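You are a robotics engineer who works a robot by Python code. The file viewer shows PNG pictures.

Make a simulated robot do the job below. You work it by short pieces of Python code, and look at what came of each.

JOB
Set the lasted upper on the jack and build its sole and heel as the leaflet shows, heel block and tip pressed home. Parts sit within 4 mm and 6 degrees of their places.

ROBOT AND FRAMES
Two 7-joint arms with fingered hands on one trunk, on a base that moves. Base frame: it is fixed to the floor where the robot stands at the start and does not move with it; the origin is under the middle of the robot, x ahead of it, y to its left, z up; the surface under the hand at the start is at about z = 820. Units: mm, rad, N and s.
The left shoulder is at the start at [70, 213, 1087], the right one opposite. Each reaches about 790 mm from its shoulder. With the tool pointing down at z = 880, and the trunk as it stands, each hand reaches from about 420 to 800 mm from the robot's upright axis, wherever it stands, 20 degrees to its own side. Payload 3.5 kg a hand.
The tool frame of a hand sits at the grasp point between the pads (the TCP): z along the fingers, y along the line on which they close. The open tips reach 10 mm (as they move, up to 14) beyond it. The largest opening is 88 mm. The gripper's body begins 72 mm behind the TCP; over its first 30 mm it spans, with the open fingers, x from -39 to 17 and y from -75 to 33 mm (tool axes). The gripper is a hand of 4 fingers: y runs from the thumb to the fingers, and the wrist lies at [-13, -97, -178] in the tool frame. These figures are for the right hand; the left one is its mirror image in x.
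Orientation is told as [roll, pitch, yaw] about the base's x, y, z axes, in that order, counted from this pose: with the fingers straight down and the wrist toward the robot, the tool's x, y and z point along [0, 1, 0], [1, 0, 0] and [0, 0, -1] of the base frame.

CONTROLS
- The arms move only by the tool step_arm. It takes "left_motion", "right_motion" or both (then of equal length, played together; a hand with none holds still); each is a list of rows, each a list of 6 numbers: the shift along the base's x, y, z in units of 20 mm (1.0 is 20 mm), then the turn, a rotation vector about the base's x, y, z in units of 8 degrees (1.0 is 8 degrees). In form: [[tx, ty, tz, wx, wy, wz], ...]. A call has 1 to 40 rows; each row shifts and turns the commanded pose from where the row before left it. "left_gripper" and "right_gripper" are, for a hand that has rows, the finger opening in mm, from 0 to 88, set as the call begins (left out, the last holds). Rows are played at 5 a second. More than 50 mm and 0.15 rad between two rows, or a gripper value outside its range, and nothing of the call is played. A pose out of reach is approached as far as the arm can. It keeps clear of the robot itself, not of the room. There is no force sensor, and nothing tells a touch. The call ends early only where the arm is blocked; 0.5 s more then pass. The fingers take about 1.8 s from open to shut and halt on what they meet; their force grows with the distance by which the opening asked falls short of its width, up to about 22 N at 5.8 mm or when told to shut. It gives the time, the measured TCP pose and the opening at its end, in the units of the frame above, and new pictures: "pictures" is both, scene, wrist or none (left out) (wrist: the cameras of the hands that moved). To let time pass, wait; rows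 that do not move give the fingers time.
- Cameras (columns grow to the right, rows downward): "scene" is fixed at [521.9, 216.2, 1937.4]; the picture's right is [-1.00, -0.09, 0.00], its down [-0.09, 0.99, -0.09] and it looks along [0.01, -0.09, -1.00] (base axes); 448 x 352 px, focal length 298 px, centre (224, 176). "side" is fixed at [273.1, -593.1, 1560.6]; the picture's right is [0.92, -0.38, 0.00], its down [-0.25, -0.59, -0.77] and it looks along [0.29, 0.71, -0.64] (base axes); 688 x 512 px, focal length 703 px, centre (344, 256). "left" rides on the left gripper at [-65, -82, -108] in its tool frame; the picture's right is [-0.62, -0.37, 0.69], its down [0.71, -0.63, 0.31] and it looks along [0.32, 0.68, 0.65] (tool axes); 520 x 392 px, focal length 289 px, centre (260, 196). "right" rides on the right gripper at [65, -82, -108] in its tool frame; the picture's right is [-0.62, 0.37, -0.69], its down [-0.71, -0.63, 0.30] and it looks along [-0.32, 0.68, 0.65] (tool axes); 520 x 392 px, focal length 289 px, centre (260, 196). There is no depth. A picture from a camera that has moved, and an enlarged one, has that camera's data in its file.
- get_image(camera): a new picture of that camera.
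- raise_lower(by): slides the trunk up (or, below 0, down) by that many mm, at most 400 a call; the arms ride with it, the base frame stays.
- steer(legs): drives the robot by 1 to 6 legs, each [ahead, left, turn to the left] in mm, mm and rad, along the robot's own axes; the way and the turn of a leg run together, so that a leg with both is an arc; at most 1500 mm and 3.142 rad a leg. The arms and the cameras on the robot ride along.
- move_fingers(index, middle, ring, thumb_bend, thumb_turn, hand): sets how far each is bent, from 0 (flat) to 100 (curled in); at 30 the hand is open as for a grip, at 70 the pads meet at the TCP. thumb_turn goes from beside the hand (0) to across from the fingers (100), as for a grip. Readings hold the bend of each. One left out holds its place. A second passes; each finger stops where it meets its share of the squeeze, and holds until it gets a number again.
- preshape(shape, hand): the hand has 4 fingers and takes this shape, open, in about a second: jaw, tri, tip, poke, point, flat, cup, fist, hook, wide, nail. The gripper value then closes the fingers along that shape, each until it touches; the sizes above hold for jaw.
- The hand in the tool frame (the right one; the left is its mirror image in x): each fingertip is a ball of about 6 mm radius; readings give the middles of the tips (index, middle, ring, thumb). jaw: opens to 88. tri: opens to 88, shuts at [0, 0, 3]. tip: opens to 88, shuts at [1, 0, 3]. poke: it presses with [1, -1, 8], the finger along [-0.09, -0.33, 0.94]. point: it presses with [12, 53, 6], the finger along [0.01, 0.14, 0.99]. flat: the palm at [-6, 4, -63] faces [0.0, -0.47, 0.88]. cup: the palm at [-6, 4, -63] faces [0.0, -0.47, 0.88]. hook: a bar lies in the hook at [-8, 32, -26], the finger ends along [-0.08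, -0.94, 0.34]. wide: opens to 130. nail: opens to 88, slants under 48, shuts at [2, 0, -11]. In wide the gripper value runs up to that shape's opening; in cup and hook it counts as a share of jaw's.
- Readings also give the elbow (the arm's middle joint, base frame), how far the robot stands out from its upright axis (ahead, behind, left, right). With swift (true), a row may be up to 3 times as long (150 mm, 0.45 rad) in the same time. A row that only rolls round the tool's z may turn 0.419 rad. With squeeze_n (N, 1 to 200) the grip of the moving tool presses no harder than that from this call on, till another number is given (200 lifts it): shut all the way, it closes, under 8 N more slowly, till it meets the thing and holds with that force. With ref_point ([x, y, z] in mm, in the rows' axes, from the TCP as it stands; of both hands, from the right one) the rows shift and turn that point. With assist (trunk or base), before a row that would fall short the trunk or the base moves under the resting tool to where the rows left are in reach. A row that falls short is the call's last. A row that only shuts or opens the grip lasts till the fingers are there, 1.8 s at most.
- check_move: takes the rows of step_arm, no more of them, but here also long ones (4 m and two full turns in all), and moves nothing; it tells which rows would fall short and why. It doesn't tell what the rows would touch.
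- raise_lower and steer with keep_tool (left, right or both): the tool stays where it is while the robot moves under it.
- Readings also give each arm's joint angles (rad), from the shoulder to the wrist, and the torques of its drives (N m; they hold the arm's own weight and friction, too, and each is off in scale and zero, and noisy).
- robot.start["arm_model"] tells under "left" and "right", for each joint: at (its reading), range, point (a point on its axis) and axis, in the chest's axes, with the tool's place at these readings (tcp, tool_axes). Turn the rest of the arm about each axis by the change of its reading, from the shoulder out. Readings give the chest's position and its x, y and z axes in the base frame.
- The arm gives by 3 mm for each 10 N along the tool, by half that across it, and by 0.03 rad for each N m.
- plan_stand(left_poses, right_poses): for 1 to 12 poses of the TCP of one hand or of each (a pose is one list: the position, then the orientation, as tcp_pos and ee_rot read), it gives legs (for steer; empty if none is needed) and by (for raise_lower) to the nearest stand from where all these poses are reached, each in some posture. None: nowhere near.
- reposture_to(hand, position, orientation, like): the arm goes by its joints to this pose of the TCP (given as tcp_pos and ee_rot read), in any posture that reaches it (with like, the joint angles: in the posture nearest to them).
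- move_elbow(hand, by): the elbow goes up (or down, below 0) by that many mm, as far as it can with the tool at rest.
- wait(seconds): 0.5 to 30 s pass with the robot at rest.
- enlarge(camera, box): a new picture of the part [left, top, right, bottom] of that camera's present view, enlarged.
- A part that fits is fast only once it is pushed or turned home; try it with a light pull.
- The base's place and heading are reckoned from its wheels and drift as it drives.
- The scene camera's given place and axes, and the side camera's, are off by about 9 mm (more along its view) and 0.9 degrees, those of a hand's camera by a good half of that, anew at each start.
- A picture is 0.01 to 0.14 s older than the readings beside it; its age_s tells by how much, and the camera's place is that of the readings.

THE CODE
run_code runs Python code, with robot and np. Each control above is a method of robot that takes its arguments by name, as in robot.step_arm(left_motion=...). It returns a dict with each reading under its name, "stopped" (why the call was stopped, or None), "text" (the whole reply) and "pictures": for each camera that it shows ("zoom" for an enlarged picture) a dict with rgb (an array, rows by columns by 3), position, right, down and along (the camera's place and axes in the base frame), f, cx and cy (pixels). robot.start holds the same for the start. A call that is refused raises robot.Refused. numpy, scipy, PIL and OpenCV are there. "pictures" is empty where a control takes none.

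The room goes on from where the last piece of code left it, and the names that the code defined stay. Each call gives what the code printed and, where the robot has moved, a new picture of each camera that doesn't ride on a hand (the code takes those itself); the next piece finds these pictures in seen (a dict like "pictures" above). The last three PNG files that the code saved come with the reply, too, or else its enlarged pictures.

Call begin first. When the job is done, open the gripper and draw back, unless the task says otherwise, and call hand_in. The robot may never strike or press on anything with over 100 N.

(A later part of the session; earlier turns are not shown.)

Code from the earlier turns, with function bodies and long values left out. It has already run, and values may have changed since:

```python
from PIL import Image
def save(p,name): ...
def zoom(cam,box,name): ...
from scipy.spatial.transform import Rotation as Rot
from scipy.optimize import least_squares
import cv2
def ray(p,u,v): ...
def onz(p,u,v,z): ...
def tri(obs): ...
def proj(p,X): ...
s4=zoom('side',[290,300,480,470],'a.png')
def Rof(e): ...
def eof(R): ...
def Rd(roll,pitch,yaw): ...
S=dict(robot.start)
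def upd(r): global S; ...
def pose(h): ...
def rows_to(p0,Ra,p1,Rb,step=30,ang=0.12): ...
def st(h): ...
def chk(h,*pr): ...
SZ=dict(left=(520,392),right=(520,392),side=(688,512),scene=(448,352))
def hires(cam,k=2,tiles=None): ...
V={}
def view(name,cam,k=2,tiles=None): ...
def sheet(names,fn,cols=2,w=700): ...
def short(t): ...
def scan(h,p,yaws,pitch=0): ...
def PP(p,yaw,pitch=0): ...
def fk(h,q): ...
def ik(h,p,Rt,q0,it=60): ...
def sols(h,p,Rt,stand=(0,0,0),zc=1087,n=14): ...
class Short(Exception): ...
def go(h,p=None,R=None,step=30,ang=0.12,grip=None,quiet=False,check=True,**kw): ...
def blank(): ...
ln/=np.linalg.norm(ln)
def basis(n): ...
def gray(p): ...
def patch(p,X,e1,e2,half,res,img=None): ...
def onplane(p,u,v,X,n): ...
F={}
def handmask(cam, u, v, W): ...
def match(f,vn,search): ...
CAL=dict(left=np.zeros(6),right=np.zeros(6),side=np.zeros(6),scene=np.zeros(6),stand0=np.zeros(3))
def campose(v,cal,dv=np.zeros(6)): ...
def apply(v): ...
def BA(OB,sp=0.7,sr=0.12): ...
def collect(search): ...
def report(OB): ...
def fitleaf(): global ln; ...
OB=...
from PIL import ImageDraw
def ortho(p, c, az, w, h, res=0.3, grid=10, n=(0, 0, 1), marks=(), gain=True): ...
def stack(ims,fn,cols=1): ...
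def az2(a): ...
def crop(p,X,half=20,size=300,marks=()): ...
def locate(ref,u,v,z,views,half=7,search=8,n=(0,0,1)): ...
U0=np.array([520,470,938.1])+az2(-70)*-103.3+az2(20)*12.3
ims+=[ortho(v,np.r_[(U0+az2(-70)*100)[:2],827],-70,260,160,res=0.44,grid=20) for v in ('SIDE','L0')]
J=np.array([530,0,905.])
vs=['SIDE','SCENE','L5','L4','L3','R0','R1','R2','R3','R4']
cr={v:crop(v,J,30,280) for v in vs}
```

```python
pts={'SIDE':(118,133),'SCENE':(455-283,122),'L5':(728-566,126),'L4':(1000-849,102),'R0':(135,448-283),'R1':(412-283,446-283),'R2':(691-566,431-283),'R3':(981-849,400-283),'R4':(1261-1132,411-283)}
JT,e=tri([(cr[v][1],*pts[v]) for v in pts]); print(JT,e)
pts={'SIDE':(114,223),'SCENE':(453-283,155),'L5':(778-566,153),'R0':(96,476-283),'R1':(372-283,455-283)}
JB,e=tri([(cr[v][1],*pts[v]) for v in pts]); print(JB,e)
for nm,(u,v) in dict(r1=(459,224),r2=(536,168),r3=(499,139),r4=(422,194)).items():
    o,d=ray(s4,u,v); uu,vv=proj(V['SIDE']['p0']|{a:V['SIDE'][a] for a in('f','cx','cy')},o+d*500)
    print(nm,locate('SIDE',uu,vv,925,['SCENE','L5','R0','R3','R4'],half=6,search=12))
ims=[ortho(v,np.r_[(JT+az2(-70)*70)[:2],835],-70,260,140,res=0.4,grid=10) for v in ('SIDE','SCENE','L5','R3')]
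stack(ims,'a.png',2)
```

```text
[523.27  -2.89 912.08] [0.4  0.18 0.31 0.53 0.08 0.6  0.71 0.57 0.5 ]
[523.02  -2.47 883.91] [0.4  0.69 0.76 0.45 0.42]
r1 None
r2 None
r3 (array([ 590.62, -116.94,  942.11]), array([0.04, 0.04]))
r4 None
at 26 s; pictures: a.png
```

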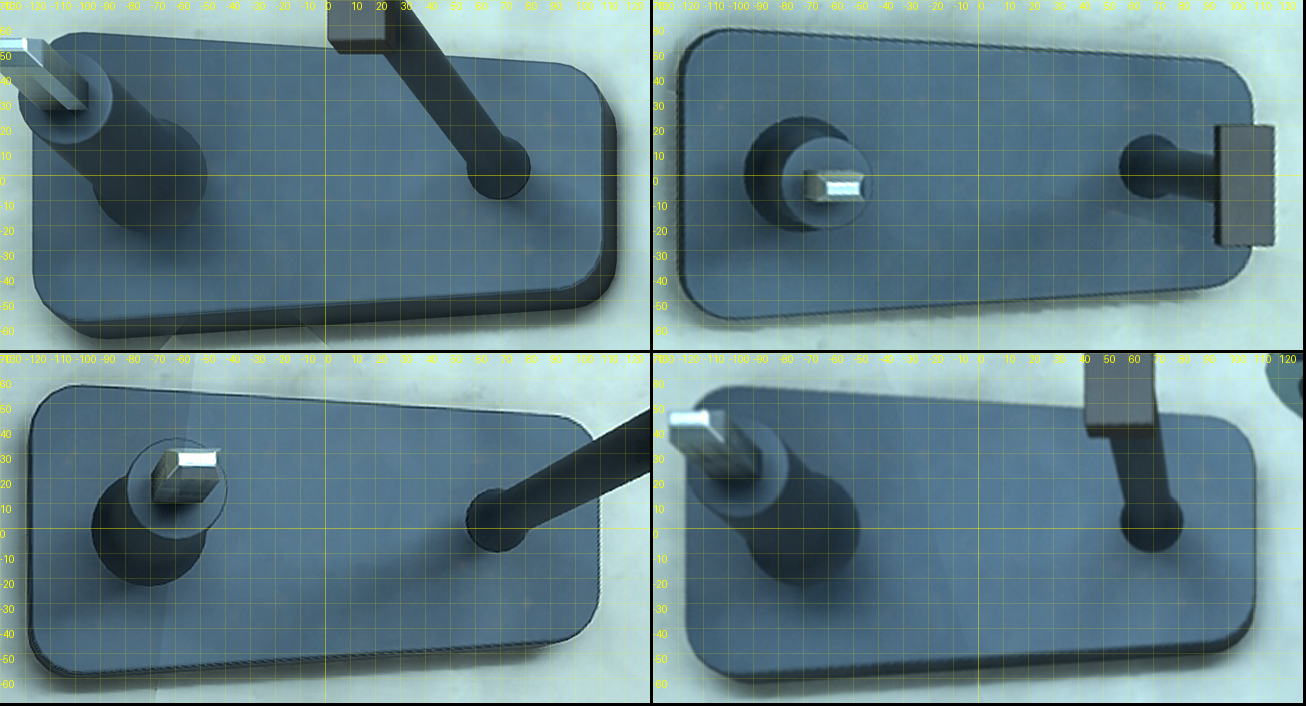

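```python
ES,ET,EZ=az2(-70),az2(20),np.array([0,0,1.])
U0=U0+ES*0.4
def shoe(O,s,t=0,z=0): return O+ES*s+ET*t+EZ*z
o,d=ray(V['SIDE'],822+250,313+350); c=shoe(U0,33+149,-18); lam=(c-o)[:2]@d[:2]/(d[:2]@d[:2]); print('stand rest corner',o+d*lam,c)
def snap(cam,X=None,half=60,name=None):
    """calibrated enlarged picture round the point X (half-width in mm)"""
    if X is None: p=robot.get_image(camera=cam)['pictures'][cam]
    else:
        W,H=SZ[cam]; q=camnow(cam); u,v=proj(q,X); hw=max(half*q['f']/((np.array(X)-q['position'])@q['along']),W/12); hh=hw*H/W
        hw=min(hw,W/2); hh=min(hh,H/2)
        u=np.clip(u,hw,W-hw); v=np.clip(v,hh,H-hh)
        p=robot.enlarge(camera=cam,box=[int(round(u-hw)),int(round(v-hh)),min(W,int(round(u+hw))),min(H,int(round(v+hh)))])['pictures']['zoom']
    p=dict(p); p['cam']=cam; p['stand']=1
    if cam in('left','right'): p['tcp'],p['R']=pose(cam)
    apply(p)
    if name: V[name]=p
    return p
HE={}
for h in('left','right'):
    vs=[v for v in V.values() if v['cam']==h]
    HE[h]=(np.mean([v['R'].T@(v['position']-v['tcp']) for v in vs],0),Rot.from_matrix([v['R'].T@np.stack([v['right'],v['down'],v['along']],1) for v in vs]).mean().as_matrix())
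def camat(h,p,R):
    Rc=R@HE[h][1]; return dict(position=np.array(p)+R@HE[h][0],right=Rc[:,0],down=Rc[:,1],along=Rc[:,2],f=289.4,cx=260,cy=196)
def camnow(cam):
    if cam in('left','right'): return camat(cam,*pose(cam))
    q={a:V[cam.upper()][a] for a in('position','right','down','along')}; p0=robot.start['pictures'][cam]; q.update(f=p0['f'],cx=p0['cx'],cy=p0['cy']); return q
def tips(h):
    p,R=pose(h); return p+np.array(S[h+'_fingertips'])@R.T
def marked(p,marks,circ=(),gain=True):
    im=p['rgb'].astype(float)
    if gain: im=np.clip(im*(235/max(60,np.percentile(im,99))),0,255)
    im=np.ascontiguousarray(im.astype(np.uint8))
    for m in marks:
        x,y=proj(p,m)-.5; cv2.drawMarker(im,(int(round(x)),int(round(y))),(255,0,255),cv2.MARKER_CROSS,9,1)
    for m in circ:
        x,y=proj(p,m)-.5; cv2.circle(im,(int(round(x)),int(round(y))),int(round(6*p['f']/((m-p['position'])@p['along']))),(255,255,0),1)
    return im
G=shoe(U0,88,0.3,-18)
go('left',(500,400,1060),Rd(0,0,20))
go('left',G+[0,0,70],Rd(0,0,20))
T=tips('left'); p,R=pose('left')
ps=[snap('side',p,75),snap('scene',p,75),snap('left',p+[0,0,0],80),snap('left')]
stack([marked(q,[],T) for q in ps],'a.png',2)
```

```text
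stand rest corner [541.98 393.65 895.87] [541.7  393.72 938.1 ]
left [ 499.7  399.6 1058.3] [-0.34  0.11 20.  ] gap 87.5 q [ 2.52  0.34 -0.74  1.81 -0.42 -0.01 -0.23] stopped None
left [528.3 488.9 990.1] [ 0.23  0.23 20.  ] gap 87.5 q [ 2.22  0.62 -0.65  1.34 -0.46 -0.11 -0.23] stopped None
at 30 s; pictures: scene, side, a.png
```

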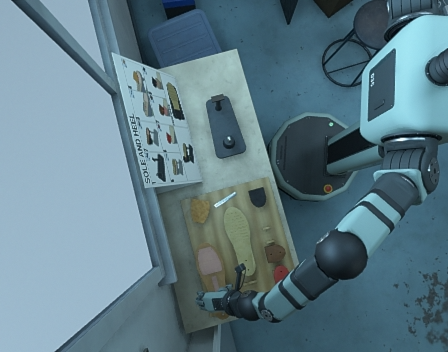

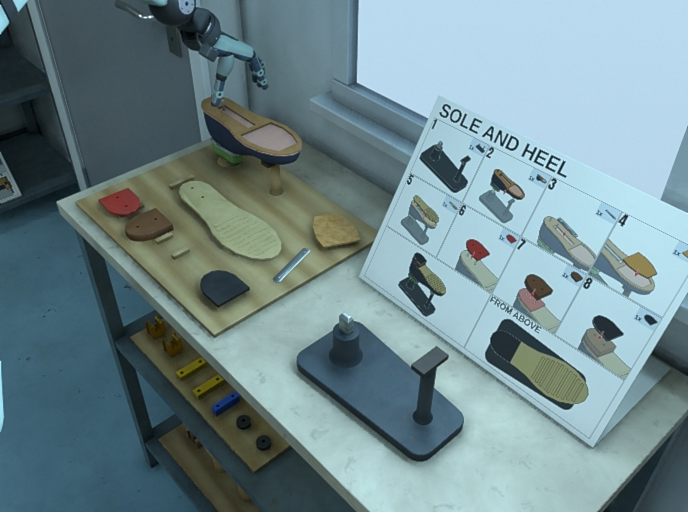

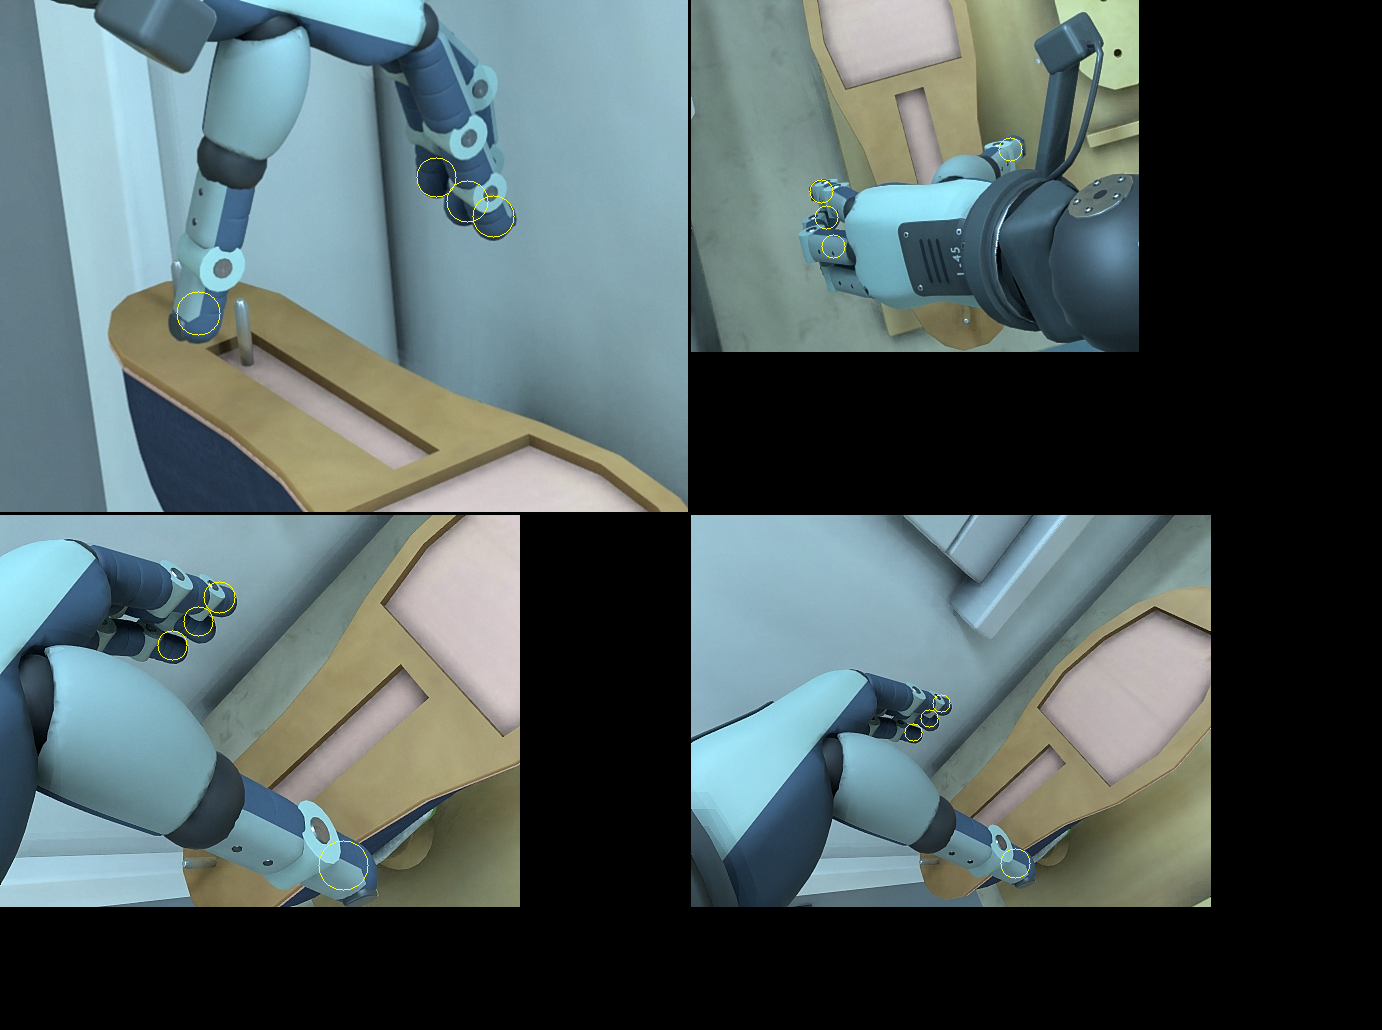

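```python
G=shoe(U0,88,0.0,-9)
go('left',G+[0,0,25],Rd(0,0,20),step=15)
go('left',G,Rd(0,0,20),step=8)
def hold(h,n=1,grip=None,**kw):
    a={h+'_motion':[[0]*6]*n}
    if grip is not None: a[h+'_gripper']=grip
    return upd(robot.step_arm(**a,**kw))
hold('left',3,72); st('left'); print(np.array(S['left_fingertips']))
def look(X,half=75,cams=('side','left'),fn='a.png',marks=(),circ=(),cols=2):
    ps={c:snap(c,X,half) for c in cams}
    stack([marked(q,marks,circ) for q in ps.values()],fn,cols); return ps
ps=look(G,70)
```

```text
left [525.7 488.5 955.2] [-0.06 -0.17 20.05] gap 87.5 q [ 2.13  0.65 -0.59  1.32 -0.46 -0.04 -0.24] stopped None
left [526.7 488.3 929.3] [-0.06 -0.17 20.05] gap 87.5 q [ 2.04  0.68 -0.54  1.28 -0.45 -0.01 -0.24] stopped None
left [526.7 488.3 929.3] [-0.06 -0.17 20.05] gap 72.1 q [ 2.04  0.68 -0.54  1.28 -0.45 -0.02 -0.24] stopped None
[[ -4.9  41.5   4. ]
 [  9.6  42.9   2.9]
 [ 23.6  42.6  -0.4]
 [ -0.1 -43.2   2.3]]
at 34 s; pictures: scene, side, a.png
```

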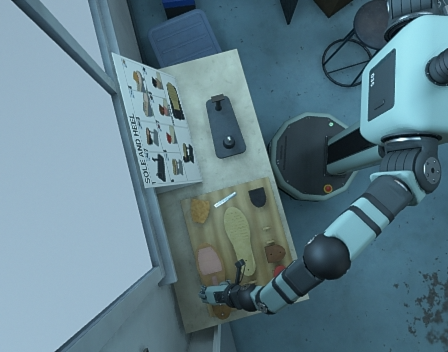

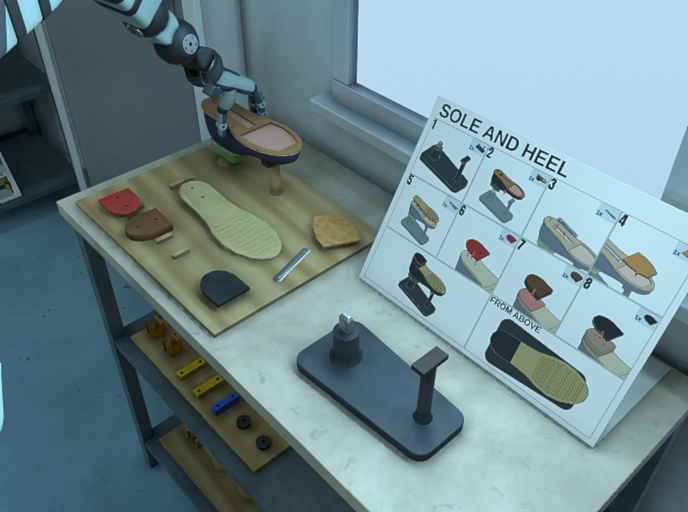

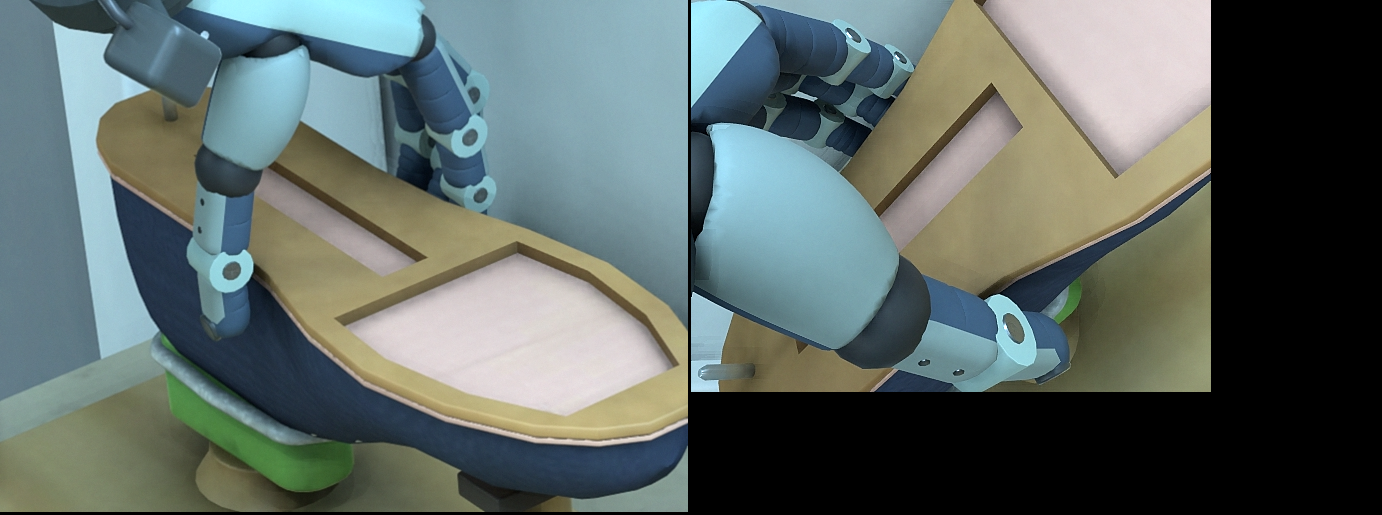

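```python
hold('left',6,0); st('left'); print(np.array(S['left_fingertips']),S['left_joint torques'])
def rel(h,d,n=1,w=(0,0,0),quiet=False,**kw):
    row=[float(x) for x in np.r_[np.array(d,float)/20/n,np.array(w,float)/8/n]]
    r=upd(robot.step_arm(**{h+'_motion':[row]*n},**kw))
    if not quiet: st(h)
    return r
V['g0']=snap('side',G,110)
rel('left',(0,0,12),4); print(S['left_joint torques'])
ps=look(G+[0,0,-10],110)
```

```text
left [526.1 488.4 928.2] [ 0.   -0.11 19.82] gap 50.3 q [ 2.04  0.68 -0.54  1.27 -0.46 -0.02 -0.24] stopped None
[[ -4.5  34.6   3. ]
 [  9.7  33.    2.6]
 [ 23.2  31.4  -0.4]
 [  0.3 -33.8   2.1]] [13.14, -5.68, -0.26, -4.99, -0.33, 0.88, 0.09]
left [527.2 490.2 941.4] [ 0.06 -0.11 19.94] gap 50.0 q [ 2.08  0.67 -0.56  1.29 -0.46 -0.03 -0.24] stopped None
[14.27, -6.37, -0.63, -6.22, -0.48, 1.04, 0.04]
at 38 s; pictures: scene, side, a.png
```

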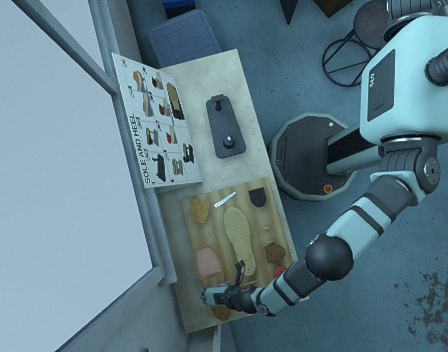

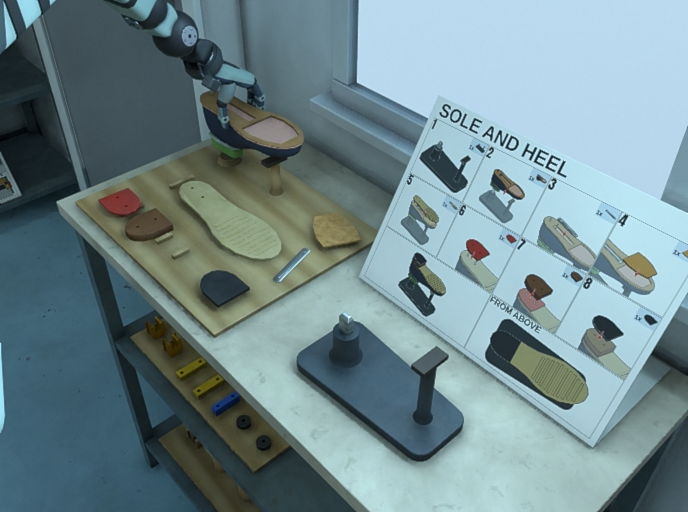

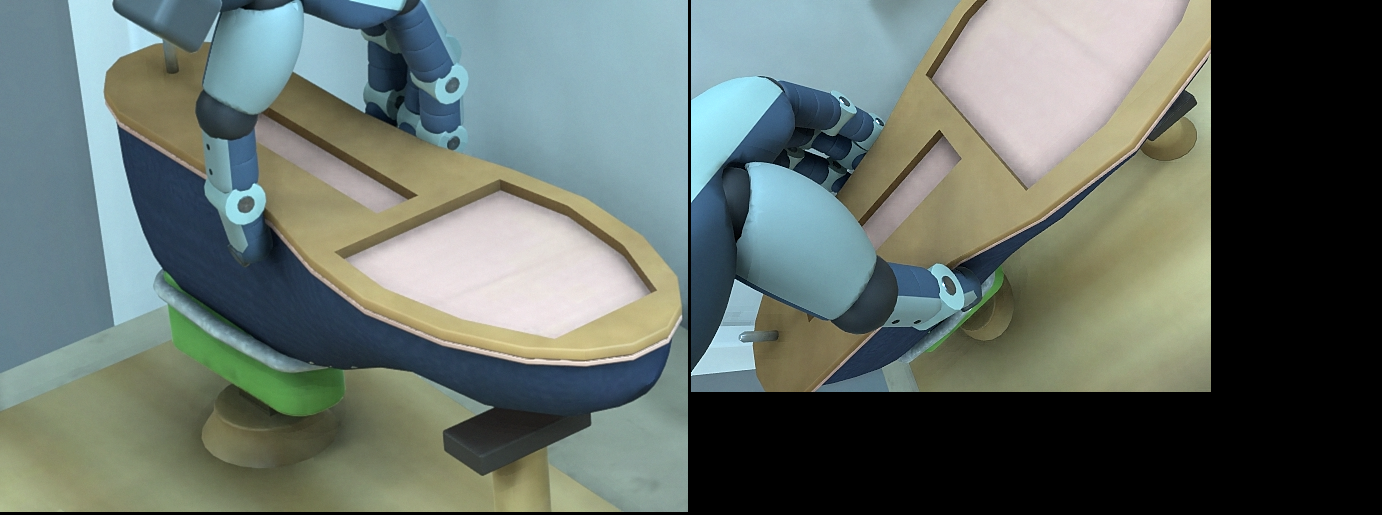

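```python
rel('left',(0,0,30),8); print(S['left_joint torques'])
rel('left',(0,0,30),4); print(S['left_joint torques'])
p,R=pose('left')
ps=look(p+[0,0,-40],140)
```

```text
left [527.9 489.1 971.9] [ 0.06 -0.23 19.94] gap 52.7 q [ 2.18  0.64 -0.62  1.35 -0.46 -0.07 -0.24] stopped None
[14.09, -7.41, -0.15, -6.21, -0.48, 0.95, 0.1]
left [ 526.9  489.1 1001.6] [ 0.06 -0.23 19.94] gap 53.1 q [ 2.26  0.61 -0.67  1.37 -0.46 -0.12 -0.24] stopped None
[13.94, -8.54, -0.3, -6.4, -0.44, 1.03, 0.07]
at 41 s; pictures: scene, side, a.png
```

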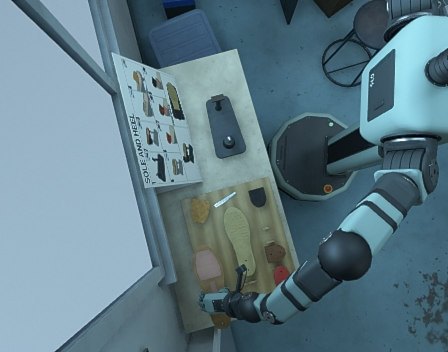

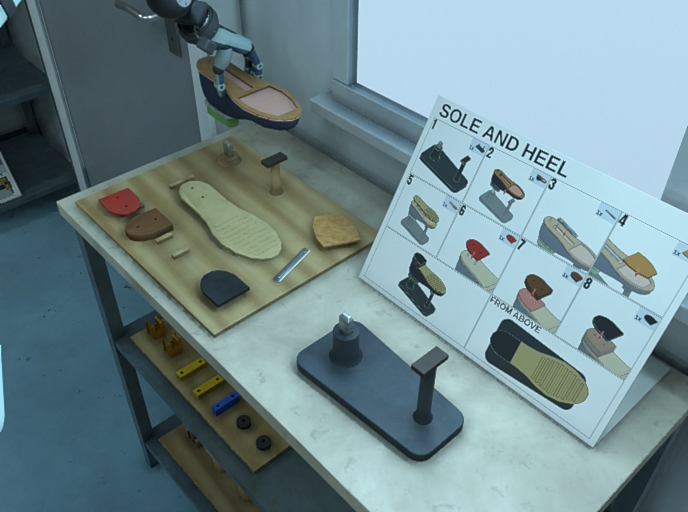

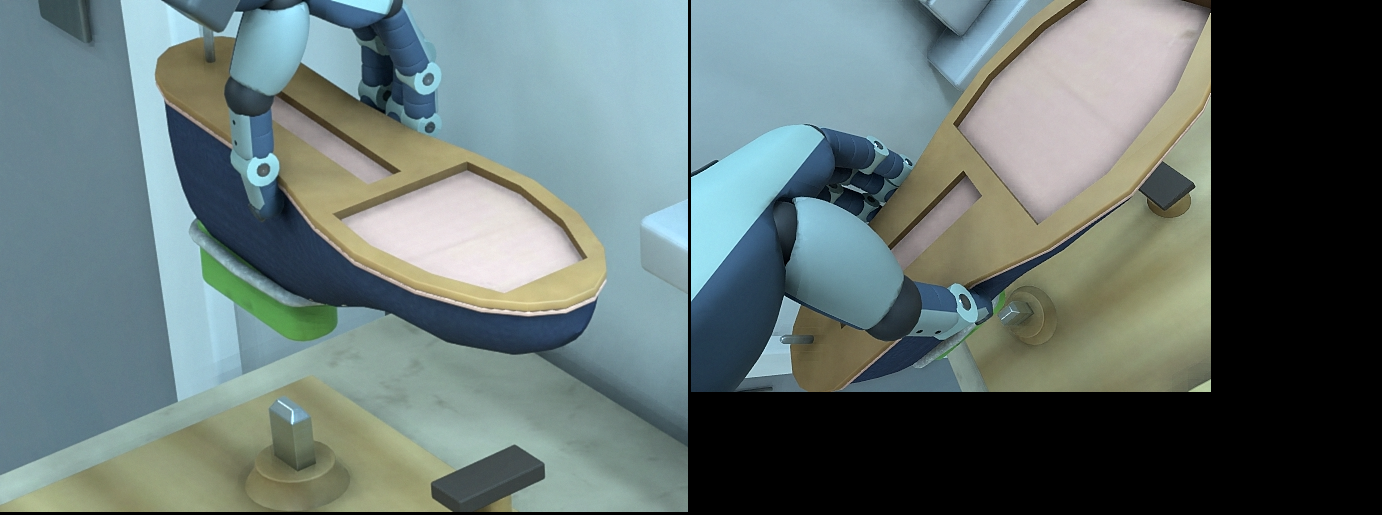

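```python
X,e=tri([(ps['side'],287,403),(ps['left'],1012-691,312)]); print('stand peg',X,e,(X-U0)@ES,(X-U0)@ET)
print('side-only at z=865.9',[(onz(ps['side'],287,403,865.9)-U0)@a for a in(ES,ET)])
stack([ortho('SIDE',shoe(U0,170,0),-70,140,100,res=0.13,grid=10)],'a.png')
```

```text
stand peg [505.52 529.39 874.77] [0.86 0.86] 42.141743896391404 -5.59630056767685
side-only at z=865.9 [np.float64(29.116275823444077), np.float64(1.415889657584309)]
at 41 s; pictures: a.png
```

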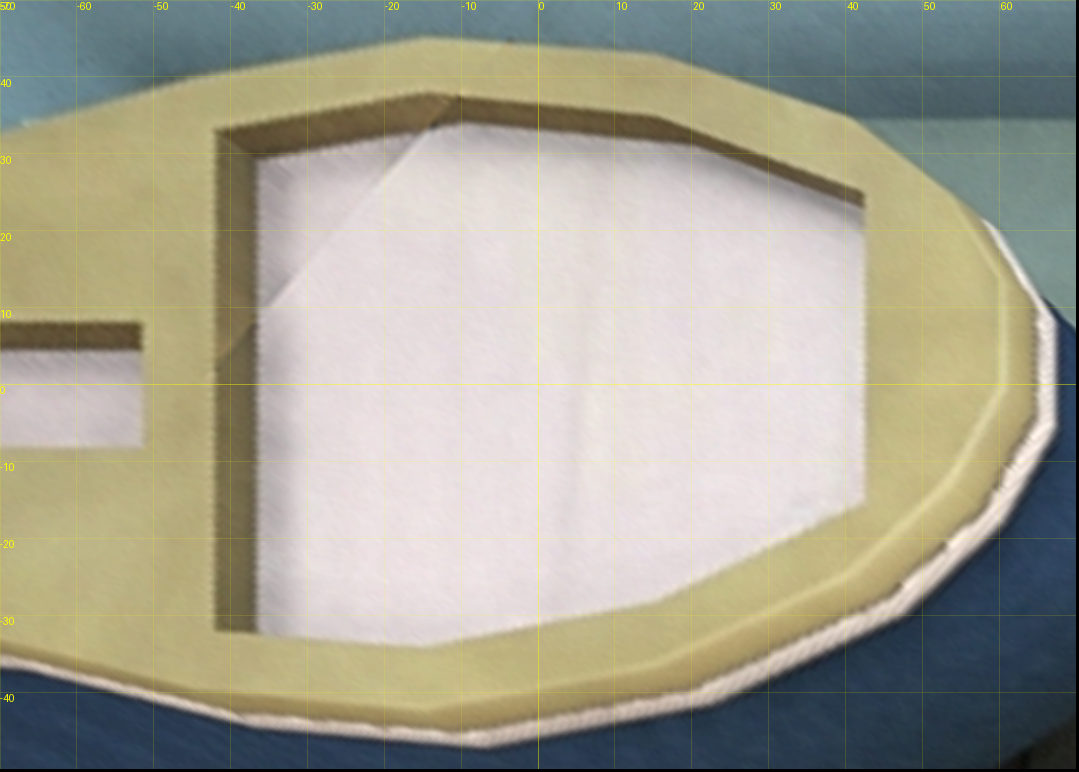

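```python
from scipy.ndimage import map_coordinates, gaussian_filter1d
POCKET=np.array([(-42,33),(-14,37.8),(15.5,34.8),(42.4,25),(42.4,-15.5),(15.5,-28.2),(-14,-34.2),(-42,-32)])+[170,0]
GROOVE=np.array([(23.4,8),(118.5,8),(118.5,-8.1),(23.4,-8.1)])
def polysamples(P,z=0,step=2.5,closed=True,trim=1.2):
    P=np.array(P,float)
    if P.shape[1]==2: P=np.c_[P,np.full(len(P),z)]
    out=[]
    for i in range(len(P) if closed else len(P)-1):
        a,b=P[i],P[(i+1)%len(P)]; L=np.linalg.norm(b-a); d=(b-a)/L
        n=max(1,int((L-2*trim)/step)+1)
        for s in (np.linspace(trim,L-trim,n) if n>1 else [L/2]): out.append(np.r_[a+d*s,d])
    return np.array(out)
def circsamples(c,r,z=0,n=12):
    a=np.arange(n)*2*np.pi/n
    return np.c_[c[0]+r*np.cos(a),c[1]+r*np.sin(a),np.full(n,z),-np.sin(a),np.cos(a),np.zeros(n)]
def edgefind(p,X,D,rad,thr=3):
    uv=proj(p,X); t=proj(p,X+D*0.5)-uv; t/=np.linalg.norm(t,axis=1)[:,None]; nn=np.c_[-t[:,1],t[:,0]]
    sc=p['f']/((X-p['position'])@p['along'])
    if 'sm' not in p: p['sm']=cv2.GaussianBlur(p['rgb'].astype(np.float32),(0,0),0.8)
    H,W=p['rgb'].shape[:2]; out=[]
    for i in range(len(X)):
        r=max(2.0,rad*sc[i]); s=np.arange(-r-1,r+1.01,0.5)
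        P=uv[i]+s[:,None]*nn[i]-.5
        if P.min()<3 or P[:,0].max()>W-4 or P[:,1].max()>H-4: continue
        prof=np.mean([np.stack([map_coordinates(p['sm'][...,c],(P+t[i]*o)[:,::-1].T,order=1) for c in range(3)],1) for o in(-1.5,0,1.5)],0)
        g=np.linalg.norm(np.gradient(prof,axis=0),axis=1)*2
        pk=[j for j in range(1,len(g)-1) if g[j]>=g[j-1] and g[j]>g[j+1] and g[j]>max(thr,0.35*g.max())]
        if not pk: continue
        j=min(pk,key=lambda j:abs(s[j])); dj=0.5*(g[j-1]-g[j+1])/(g[j-1]-2*g[j]+g[j+1])
        out.append((i,uv[i]+nn[i]*(s[j]+dj*.5),nn[i],sc[i]))
    return out
def fitpose(M,O,R,views,rads=(3,2,1.2,0.8,0.6),prior=(5,5,5,4,4,4),masks=None,thr=3,verbose=True):
    O0,Rz=np.array(O,float),R.copy(); x=np.zeros(6); cen=M[:,:3].mean(0)
    def ps_(x):
        Rn=Rot.from_rotvec(x[3:]/57.3).as_matrix()@Rz; return O0+Rz@cen+x[:3]-Rn@cen,Rn
    for rad in rads:
        O,R=ps_(x); ob=[]
        for k,p in enumerate(views):
            idx=np.arange(len(M)) if masks is None or masks[k] is None else np.where(masks[k])[0]
            e=edgefind(p,O+M[idx,:3]@R.T,M[idx,3:]@R.T,rad,thr)
            if e: ob.append((p,idx[[a[0] for a in e]],np.array([a[1] for a in e]),np.array([a[2] for a in e]),np.array([a[3] for a in e])))
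        def res(x):
            O,R=ps_(x)
            return np.concatenate([x/np.array(prior)*0.2]+[((proj(p,O+M[i,:3]@R.T)-uv)*nn).sum(1)/sc for p,i,uv,nn,sc in ob])
        s=least_squares(res,x,loss='cauchy',f_scale=max(0.2,rad/4)); x=s.x
    r=np.abs(s.fun[6:])
    if verbose: print('fit n',[len(o[1]) for o in ob],'of',len(M),'med %.2f'%np.median(r),'inl %.2f'%(r<0.3).mean(),'dx',x)
    return ps_(x)
def overlay(p,M,O,R,col=(255,0,255),im=None):
    if im is None: im=marked(p,[])
    for u,v in proj(p,O+M[:,:3]@R.T)-.5: cv2.circle(im,(int(round(u*4)),int(round(v*4))),4,col,-1,cv2.LINE_AA,2)
    return im
def Rz(a): return Rot.from_euler('z',a,degrees=True).as_matrix()
def desc(O,R): return f"O {np.array(O)} roll,pitch,az {Rot.from_matrix(R).as_euler('xyz',degrees=True)}"
MU=np.vstack([polysamples(POCKET),polysamples(GROOVE)])
O,R_=fitpose(MU,U0,Rz(-70),[V['SIDE'],V['SCENE']],rads=(1,0.6,0.5)); print('on stand',desc(O,R_))
ps['scene']=snap('scene',pose('left')[0],150)
O,R_=fitpose(MU,U0+[0.5,0.5,72.5],Rz(-70),list(ps.values()),rads=(2,1.5,1.2,0.8,0.6)); print(desc(O,R_))
stack([overlay(q,MU,O,R_) for q in ps.values()],'a.png',2)
```

```text
fit n [196, 197] of 197 med 0.10 inl 0.78 dx [ 0.08 -0.1   0.05  0.   -0.05 -0.04]
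on stand O [496.51 570.83 938.12] roll,pitch,az [  0.04  -0.01 -70.04]
fit n [176, 136, 138] of 197 med 0.11 inl 0.79 dx [ 1.55 -1.37 -2.22  3.43  1.2   0.3 ]
O [ 497.89  569.56 1016.24] roll,pitch,az [  0.05   3.64 -69.69]
at 41 s; pictures: a.png
```

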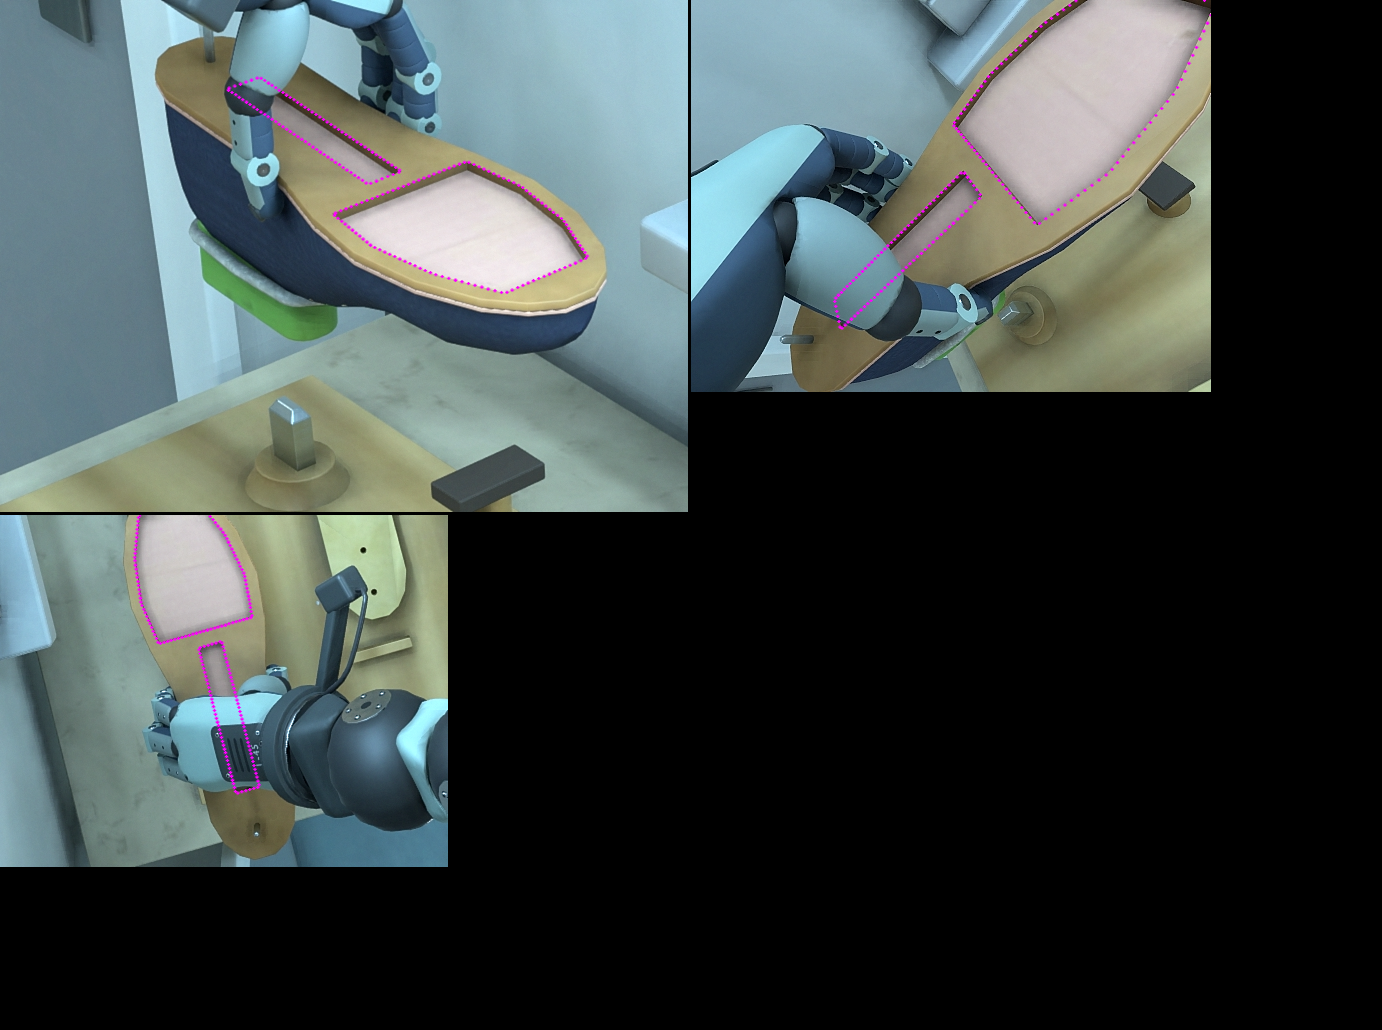

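```python
def inhand(h,O,R):
    p,Rt=pose(h); return Rt.T@(O-p),Rt.T@R
def tcp_for(ih,O,R):
    Rt=R@ih[1].T; return np.array(O)-Rt@ih[0],Rt
def where(h,ih):
    p,Rt=pose(h); return p+Rt@ih[0],Rt@ih[1]
IH=inhand('left',O,R_)
J0=np.r_[(JT-33*ES)[:2],983.5]; print(J0)
pt,Rt=tcp_for(IH,J0+[0,0,48],Rz(-70)); print(pt,np.degrees(eof(Rt)))
print(short(chk('left',((520,485,1025),Rt),((440,330,1025),Rt),((480,120,1025),Rt),(pt,Rt),(pt-[0,0,50],Rt))['text']))
```

```text
[511.99  28.12 983.5 ]
[ 540.82  -53.21 1022.32] [-3.58 -0.2  19.65]
ok
at 41 s; pictures: scene, side
```

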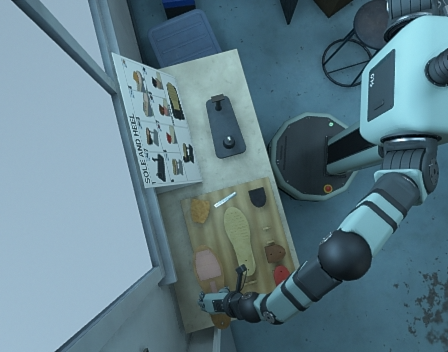

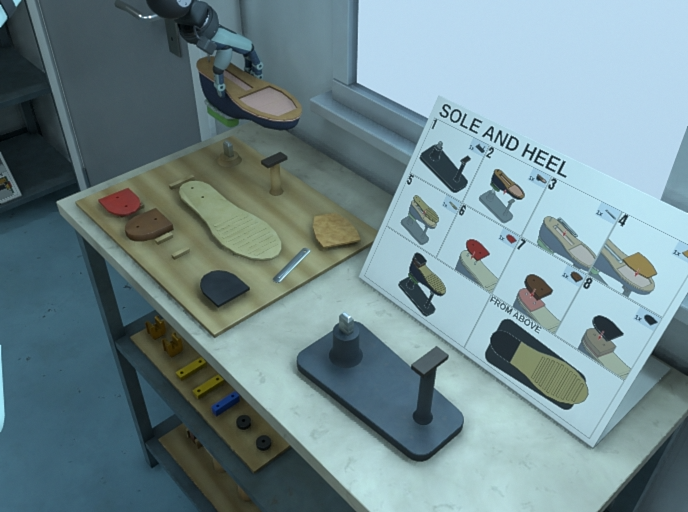

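```python
for w in [(520,485,1028),(440,330,1028),(480,120,1028)]:
    go('left',w,Rt,step=14)
go('left',pt+[0,0,4],Rt,step=12)
O,R_=where('left',IH)
ps=dict(side=snap('side',shoe(O,100,0,-40),150),left=snap('left',shoe(O,120),140),scene=snap('scene',shoe(O,110),150))
O,R_=fitpose(MU,O,R_,list(ps.values()),rads=(3,2,1.2,0.8,0.6)); print(desc(O,R_))
stack([overlay(q,MU,O,R_) for q in ps.values()][:2],'a.png',2)
q=snap('scene',shoe(U0,33,0,-70),40); 
stack([ortho(q,shoe(U0,33,0,-70),-70,50,50,res=0.15,grid=5)],'b.png')
```

```text
left [ 520.1  484.7 1029.3] [-3.72  0.23 19.54] gap 53.1 q [ 2.36  0.62 -0.72  1.39 -0.51 -0.2  -0.24] stopped None
left [ 438.7  329.1 1027.4] [-3.84 -0.23 20.05] gap 50.6 q [ 2.58  0.29 -0.76  2.2  -0.49  0.26 -0.33] stopped None
left [ 482.3  120.9 1027.2] [-3.67 -0.11 19.48] gap 50.2 q [ 2.6  -0.17 -0.05  2.33  0.05  0.35  0.47] stopped None
left [ 538.4  -55.9 1025.2] [-3.15 -0.34 19.6 ] gap 49.7 q [ 2.39 -0.22  0.6   1.87  0.7   0.02  0.69] stopped None
fit n [147, 134, 143] of 197 med 0.36 inl 0.46 dx [ 1.5  -0.34 -3.54  1.5   1.76 -0.1 ]
O [ 511.44   25.04 1035.86] roll,pitch,az [ -1.     2.44 -70.18]
at 54 s; pictures: scene, side, a.png, b.png
```

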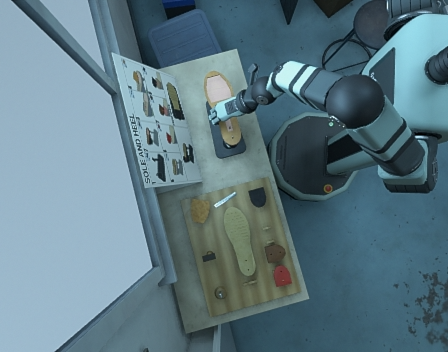

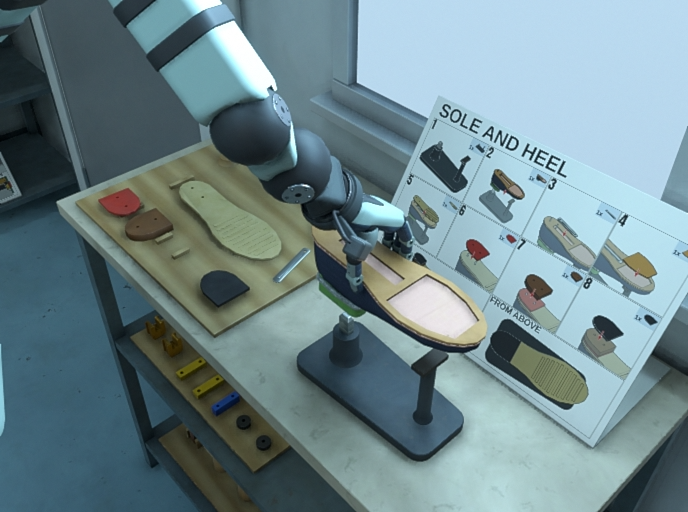

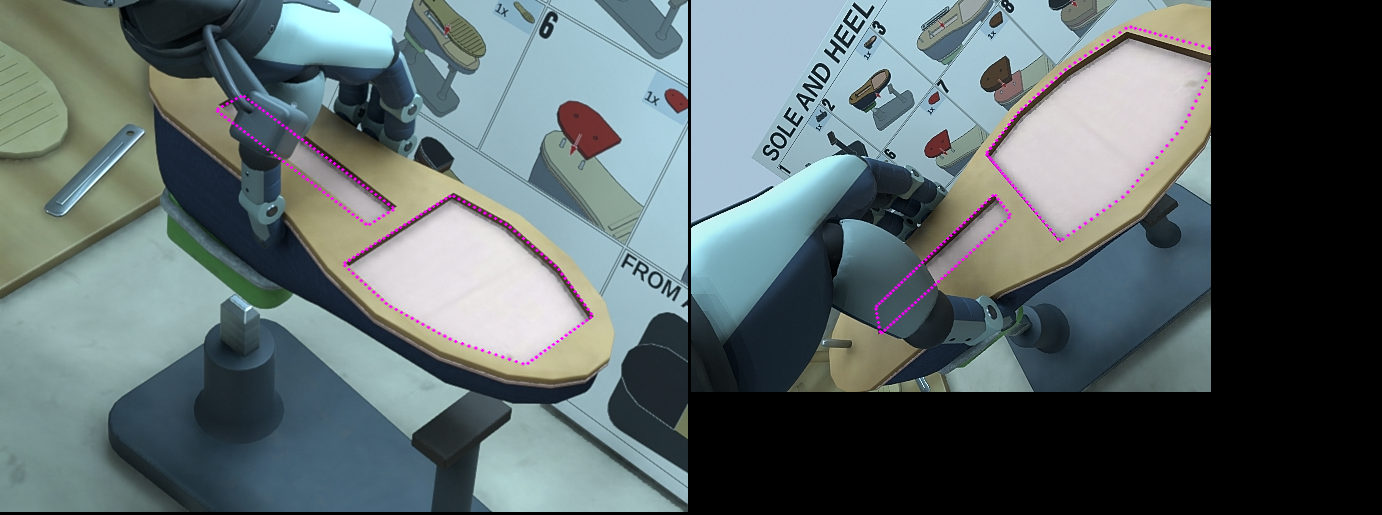

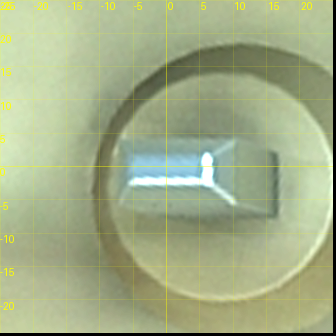

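```python
def score(M,O,R,views,rad=0.5):
    return sum(len(edgefind(p,O+M[:,:3]@R.T,M[:,3:]@R.T,rad,5)) for p in views)
def multifit(M,O,R,views,piv,starts,**kw):
    best=None
    for d in starts:
        d=np.array(d,float); Rn=R@Rot.from_euler('xyz',d[3:],degrees=True).as_matrix(); On=O+R@piv-Rn@piv+R@d[:3]
        o,r=fitpose(M,On,Rn,views,verbose=False,**kw); s=score(M,o,r,views)
        if best is None or s>best[0]: best=(s,o,r)
    print('score',best[0],'of',len(M)*len(views)); return fitpose(M,best[1],best[2],views,rads=(0.6,0.5))
O,R_=where('left',IH)
O,R_=multifit(MU,O,R_,list(ps.values()),np.array([88,0,-10.]),[(0,0,0,0,a,0) for a in(0,1.5,3,4.5,6)],rads=(2,1.2,0.8,0.6)); print(desc(O,R_))
stack([overlay(q,MU,O,R_) for q in ps.values()][:2],'a.png',2)
print(S['left_fingertips'])
```

```text
score 432 of 591
fit n [145, 139, 151] of 197 med 0.23 inl 0.57 dx [ 0.07  0.03 -0.01 -0.03  0.07 -0.01]
O [ 509.46   24.45 1038.61] roll,pitch,az [ -1.69   3.82 -69.02]
[[-5.0, 35.0, 2.7], [9.0, 32.5, 3.2], [23.2, 29.5, 0.2], [-0.3, -33.0, 1.6]]
at 54 s; pictures: a.png
```

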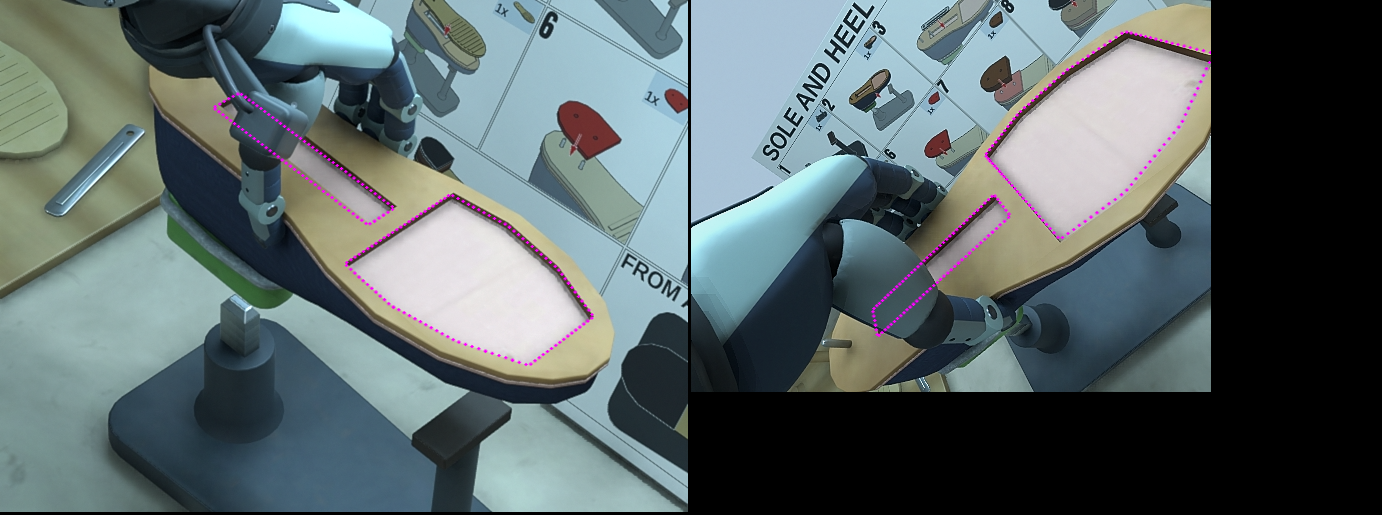

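```python
def edgefind(p,X,D,rad,thr=3):
    uv=proj(p,X); t=proj(p,X+D*0.5)-uv; t/=np.linalg.norm(t,axis=1)[:,None]; nn=np.c_[-t[:,1],t[:,0]]
    sc=p['f']/((X-p['position'])@p['along'])
    if 'sm' not in p: p['sm']=cv2.GaussianBlur(p['rgb'].astype(np.float32),(0,0),0.7)
    H,W=p['rgb'].shape[:2]
    r=np.maximum(1.5,rad*sc)+1; N=int(np.ceil(r.max()*2)); s=np.arange(-N,N+1)*0.5
    P=uv[:,None]+s[None,:,None]*nn[:,None]-.5
    ok=(P.min((1,2))>3)&(P[...,0].max(1)<W-4)&(P[...,1].max(1)<H-4)
    prof=np.mean([cv2.remap(p['sm'],(P[...,0]+t[:,None,0]*o).astype(np.float32),(P[...,1]+t[:,None,1]*o).astype(np.float32),cv2.INTER_LINEAR) for o in(-1.5,0,1.5)],0)
    G=np.linalg.norm(np.gradient(prof,axis=1),axis=2)*2; out=[]
    for i in np.where(ok)[0]:
        g=G[i]; m=np.abs(s)<r[i]-0.4
        pk=np.where((g[1:-1]>=g[:-2])&(g[1:-1]>g[2:])&m[1:-1]&(g[1:-1]>max(thr,0.22*g[m].max())))[0]+1
        if not len(pk): continue
        j=pk[0]; dj=0.5*(g[j-1]-g[j+1])/(g[j-1]-2*g[j]+g[j+1])
        out.append((i,uv[i]+nn[i]*(s[j]+dj*.5),nn[i],sc[i]))
    return out
GOOD=[n for n in F if n.startswith('lf') and sum(o[0]==n for o in OB)>=3]
def register(p,full=None,names=None,verbose=True):
    """refine the pose of hand-camera picture(s) on the leaflet features"""
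    q=full if full is not None else p
    V['_t']=q; hm=globals()['handmask']; globals()['handmask']=lambda *a:False
    try: ob=[(F[n]['X'],m) for n in (names or GOOD) for m in [match(F[n],'_t',2.5)] if m is not None]
    finally: globals()['handmask']=hm; del V['_t']
    if len(ob)<5:
        if verbose: print('register: too few',len(ob))
        return None
    X=np.array([o[0] for o in ob]); uv=np.array([o[1] for o in ob])
    def res(dv):
        pos,Rc=campose(q,CAL,dv); c=(X-pos)@Rc
        return np.r_[dv/np.array([.7]*3+[.1]*3),(c[:,:2]/c[:,2:]*q['f']+[q['cx'],q['cy']]-uv).ravel()/(0.25*q['f']/289)]
    s=least_squares(res,np.zeros(6),loss='soft_l1')
    for a in([p] if not isinstance(p,list) else p)+[q]: a['dv']=s.x; apply(a)
    if verbose: print('register',len(ob),s.x,'med',np.median(np.abs(s.fun[6:])))
    return s.x
register(ps['left'])
O,R_=where('left',IH)
O,R_=multifit(MU,O,R_,list(ps.values()),np.array([88,0,-10.]),[(0,0,0,0,a,0) for a in(1.5,3,4.5,6)],rads=(3,2,1.2,0.8,0.6)); print(desc(O,R_))
stack([overlay(q,MU,O,R_) for q in ps.values()][:2],'a.png',2)
```

```text
register 34 [ 0.82  0.12  0.35  0.11 -0.01 -0.14] med 0.12303973974445294
score 481 of 591
fit n [177, 158, 154] of 197 med 0.17 inl 0.70 dx [-0.   -0.01  0.02  0.01  0.    0.  ]
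O [ 511.56   25.12 1039.71] roll,pitch,az [ -0.61   4.11 -69.7 ]
at 54 s; pictures: a.png
```

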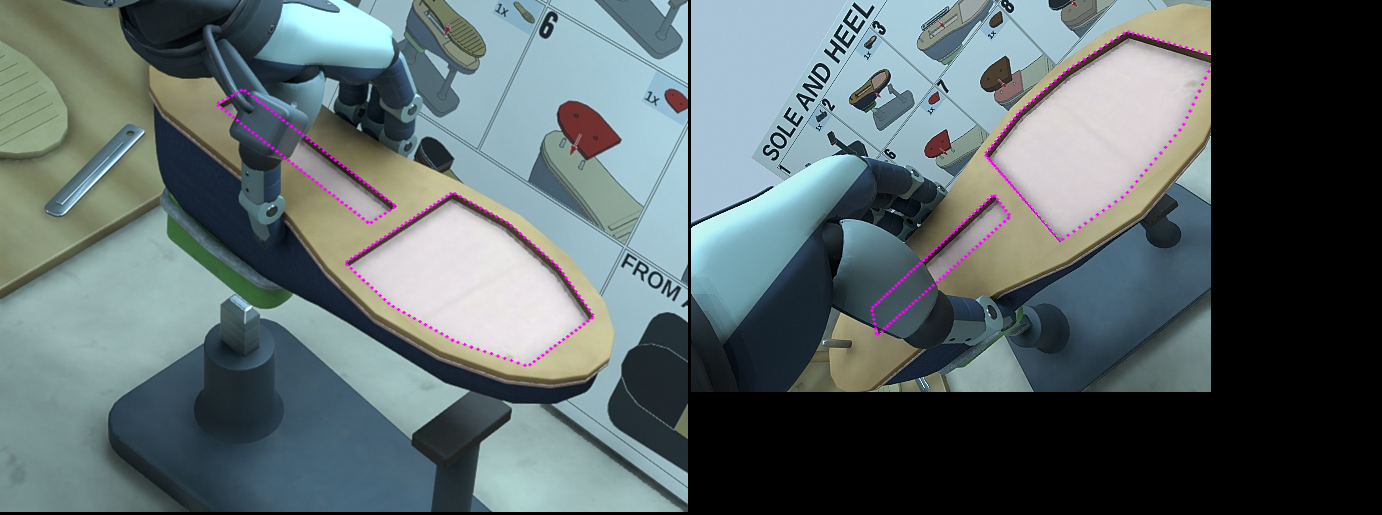

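```python
def movepart(h,O,R,O1,R1,n=None,step=6,**kw):
    p,Rt=pose(h); D=R1@R.T; p1=np.array(O1)+D@(p-O); w=Rot.from_matrix(D).as_rotvec(degrees=True)
    if n is None: n=int(max(2,np.ceil(np.linalg.norm(p1-p)/step),np.ceil(np.linalg.norm(w)/2)))
    return rel(h,p1-p,n,w,**kw)
def measU(O,R_):
    ps=dict(side=snap('side',shoe(O,100,0,-40),150),left=snap('left',shoe(O,120),140),scene=snap('scene',shoe(O,110),150))
    register(ps['left'],verbose=False)
    O,R_=fitpose(MU,O,R_,list(ps.values()),rads=(3,2,1.2,0.8,0.6))
    sk=O+R_@[33.3,-0.3,-100]; print(desc(O,R_),'socket - peg (s,t,z)',np.array([(sk-JT)@a for a in(ES,ET,EZ)]))
    return O,R_,ps
IH=inhand('left',O,R_)
movepart('left',O,R_,J0+[0,0,36],Rz(-70))
O,R_,ps=measU(*where('left',IH)); IH=inhand('left',O,R_)
stack([overlay(ps['side'],MU,O,R_),marked(snap('side',JT,45),[])],'a.png',2)
```

```text
left [ 540.6  -52.8 1010.4] [-7.22 -1.09 19.42] gap 49.7 q [ 2.35 -0.19  0.58  1.92  0.67  0.14  0.73] stopped None
fit n [174, 157, 157] of 197 med 0.10 inl 0.87 dx [-1.18  0.54  1.16  0.41 -0.08  0.  ]
O [ 512.48   29.57 1020.76] roll,pitch,az [  0.3    0.39 -69.89] socket - peg (s,t,z) [-1.58  1.24  8.46]
at 56 s; pictures: scene, side, a.png
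```

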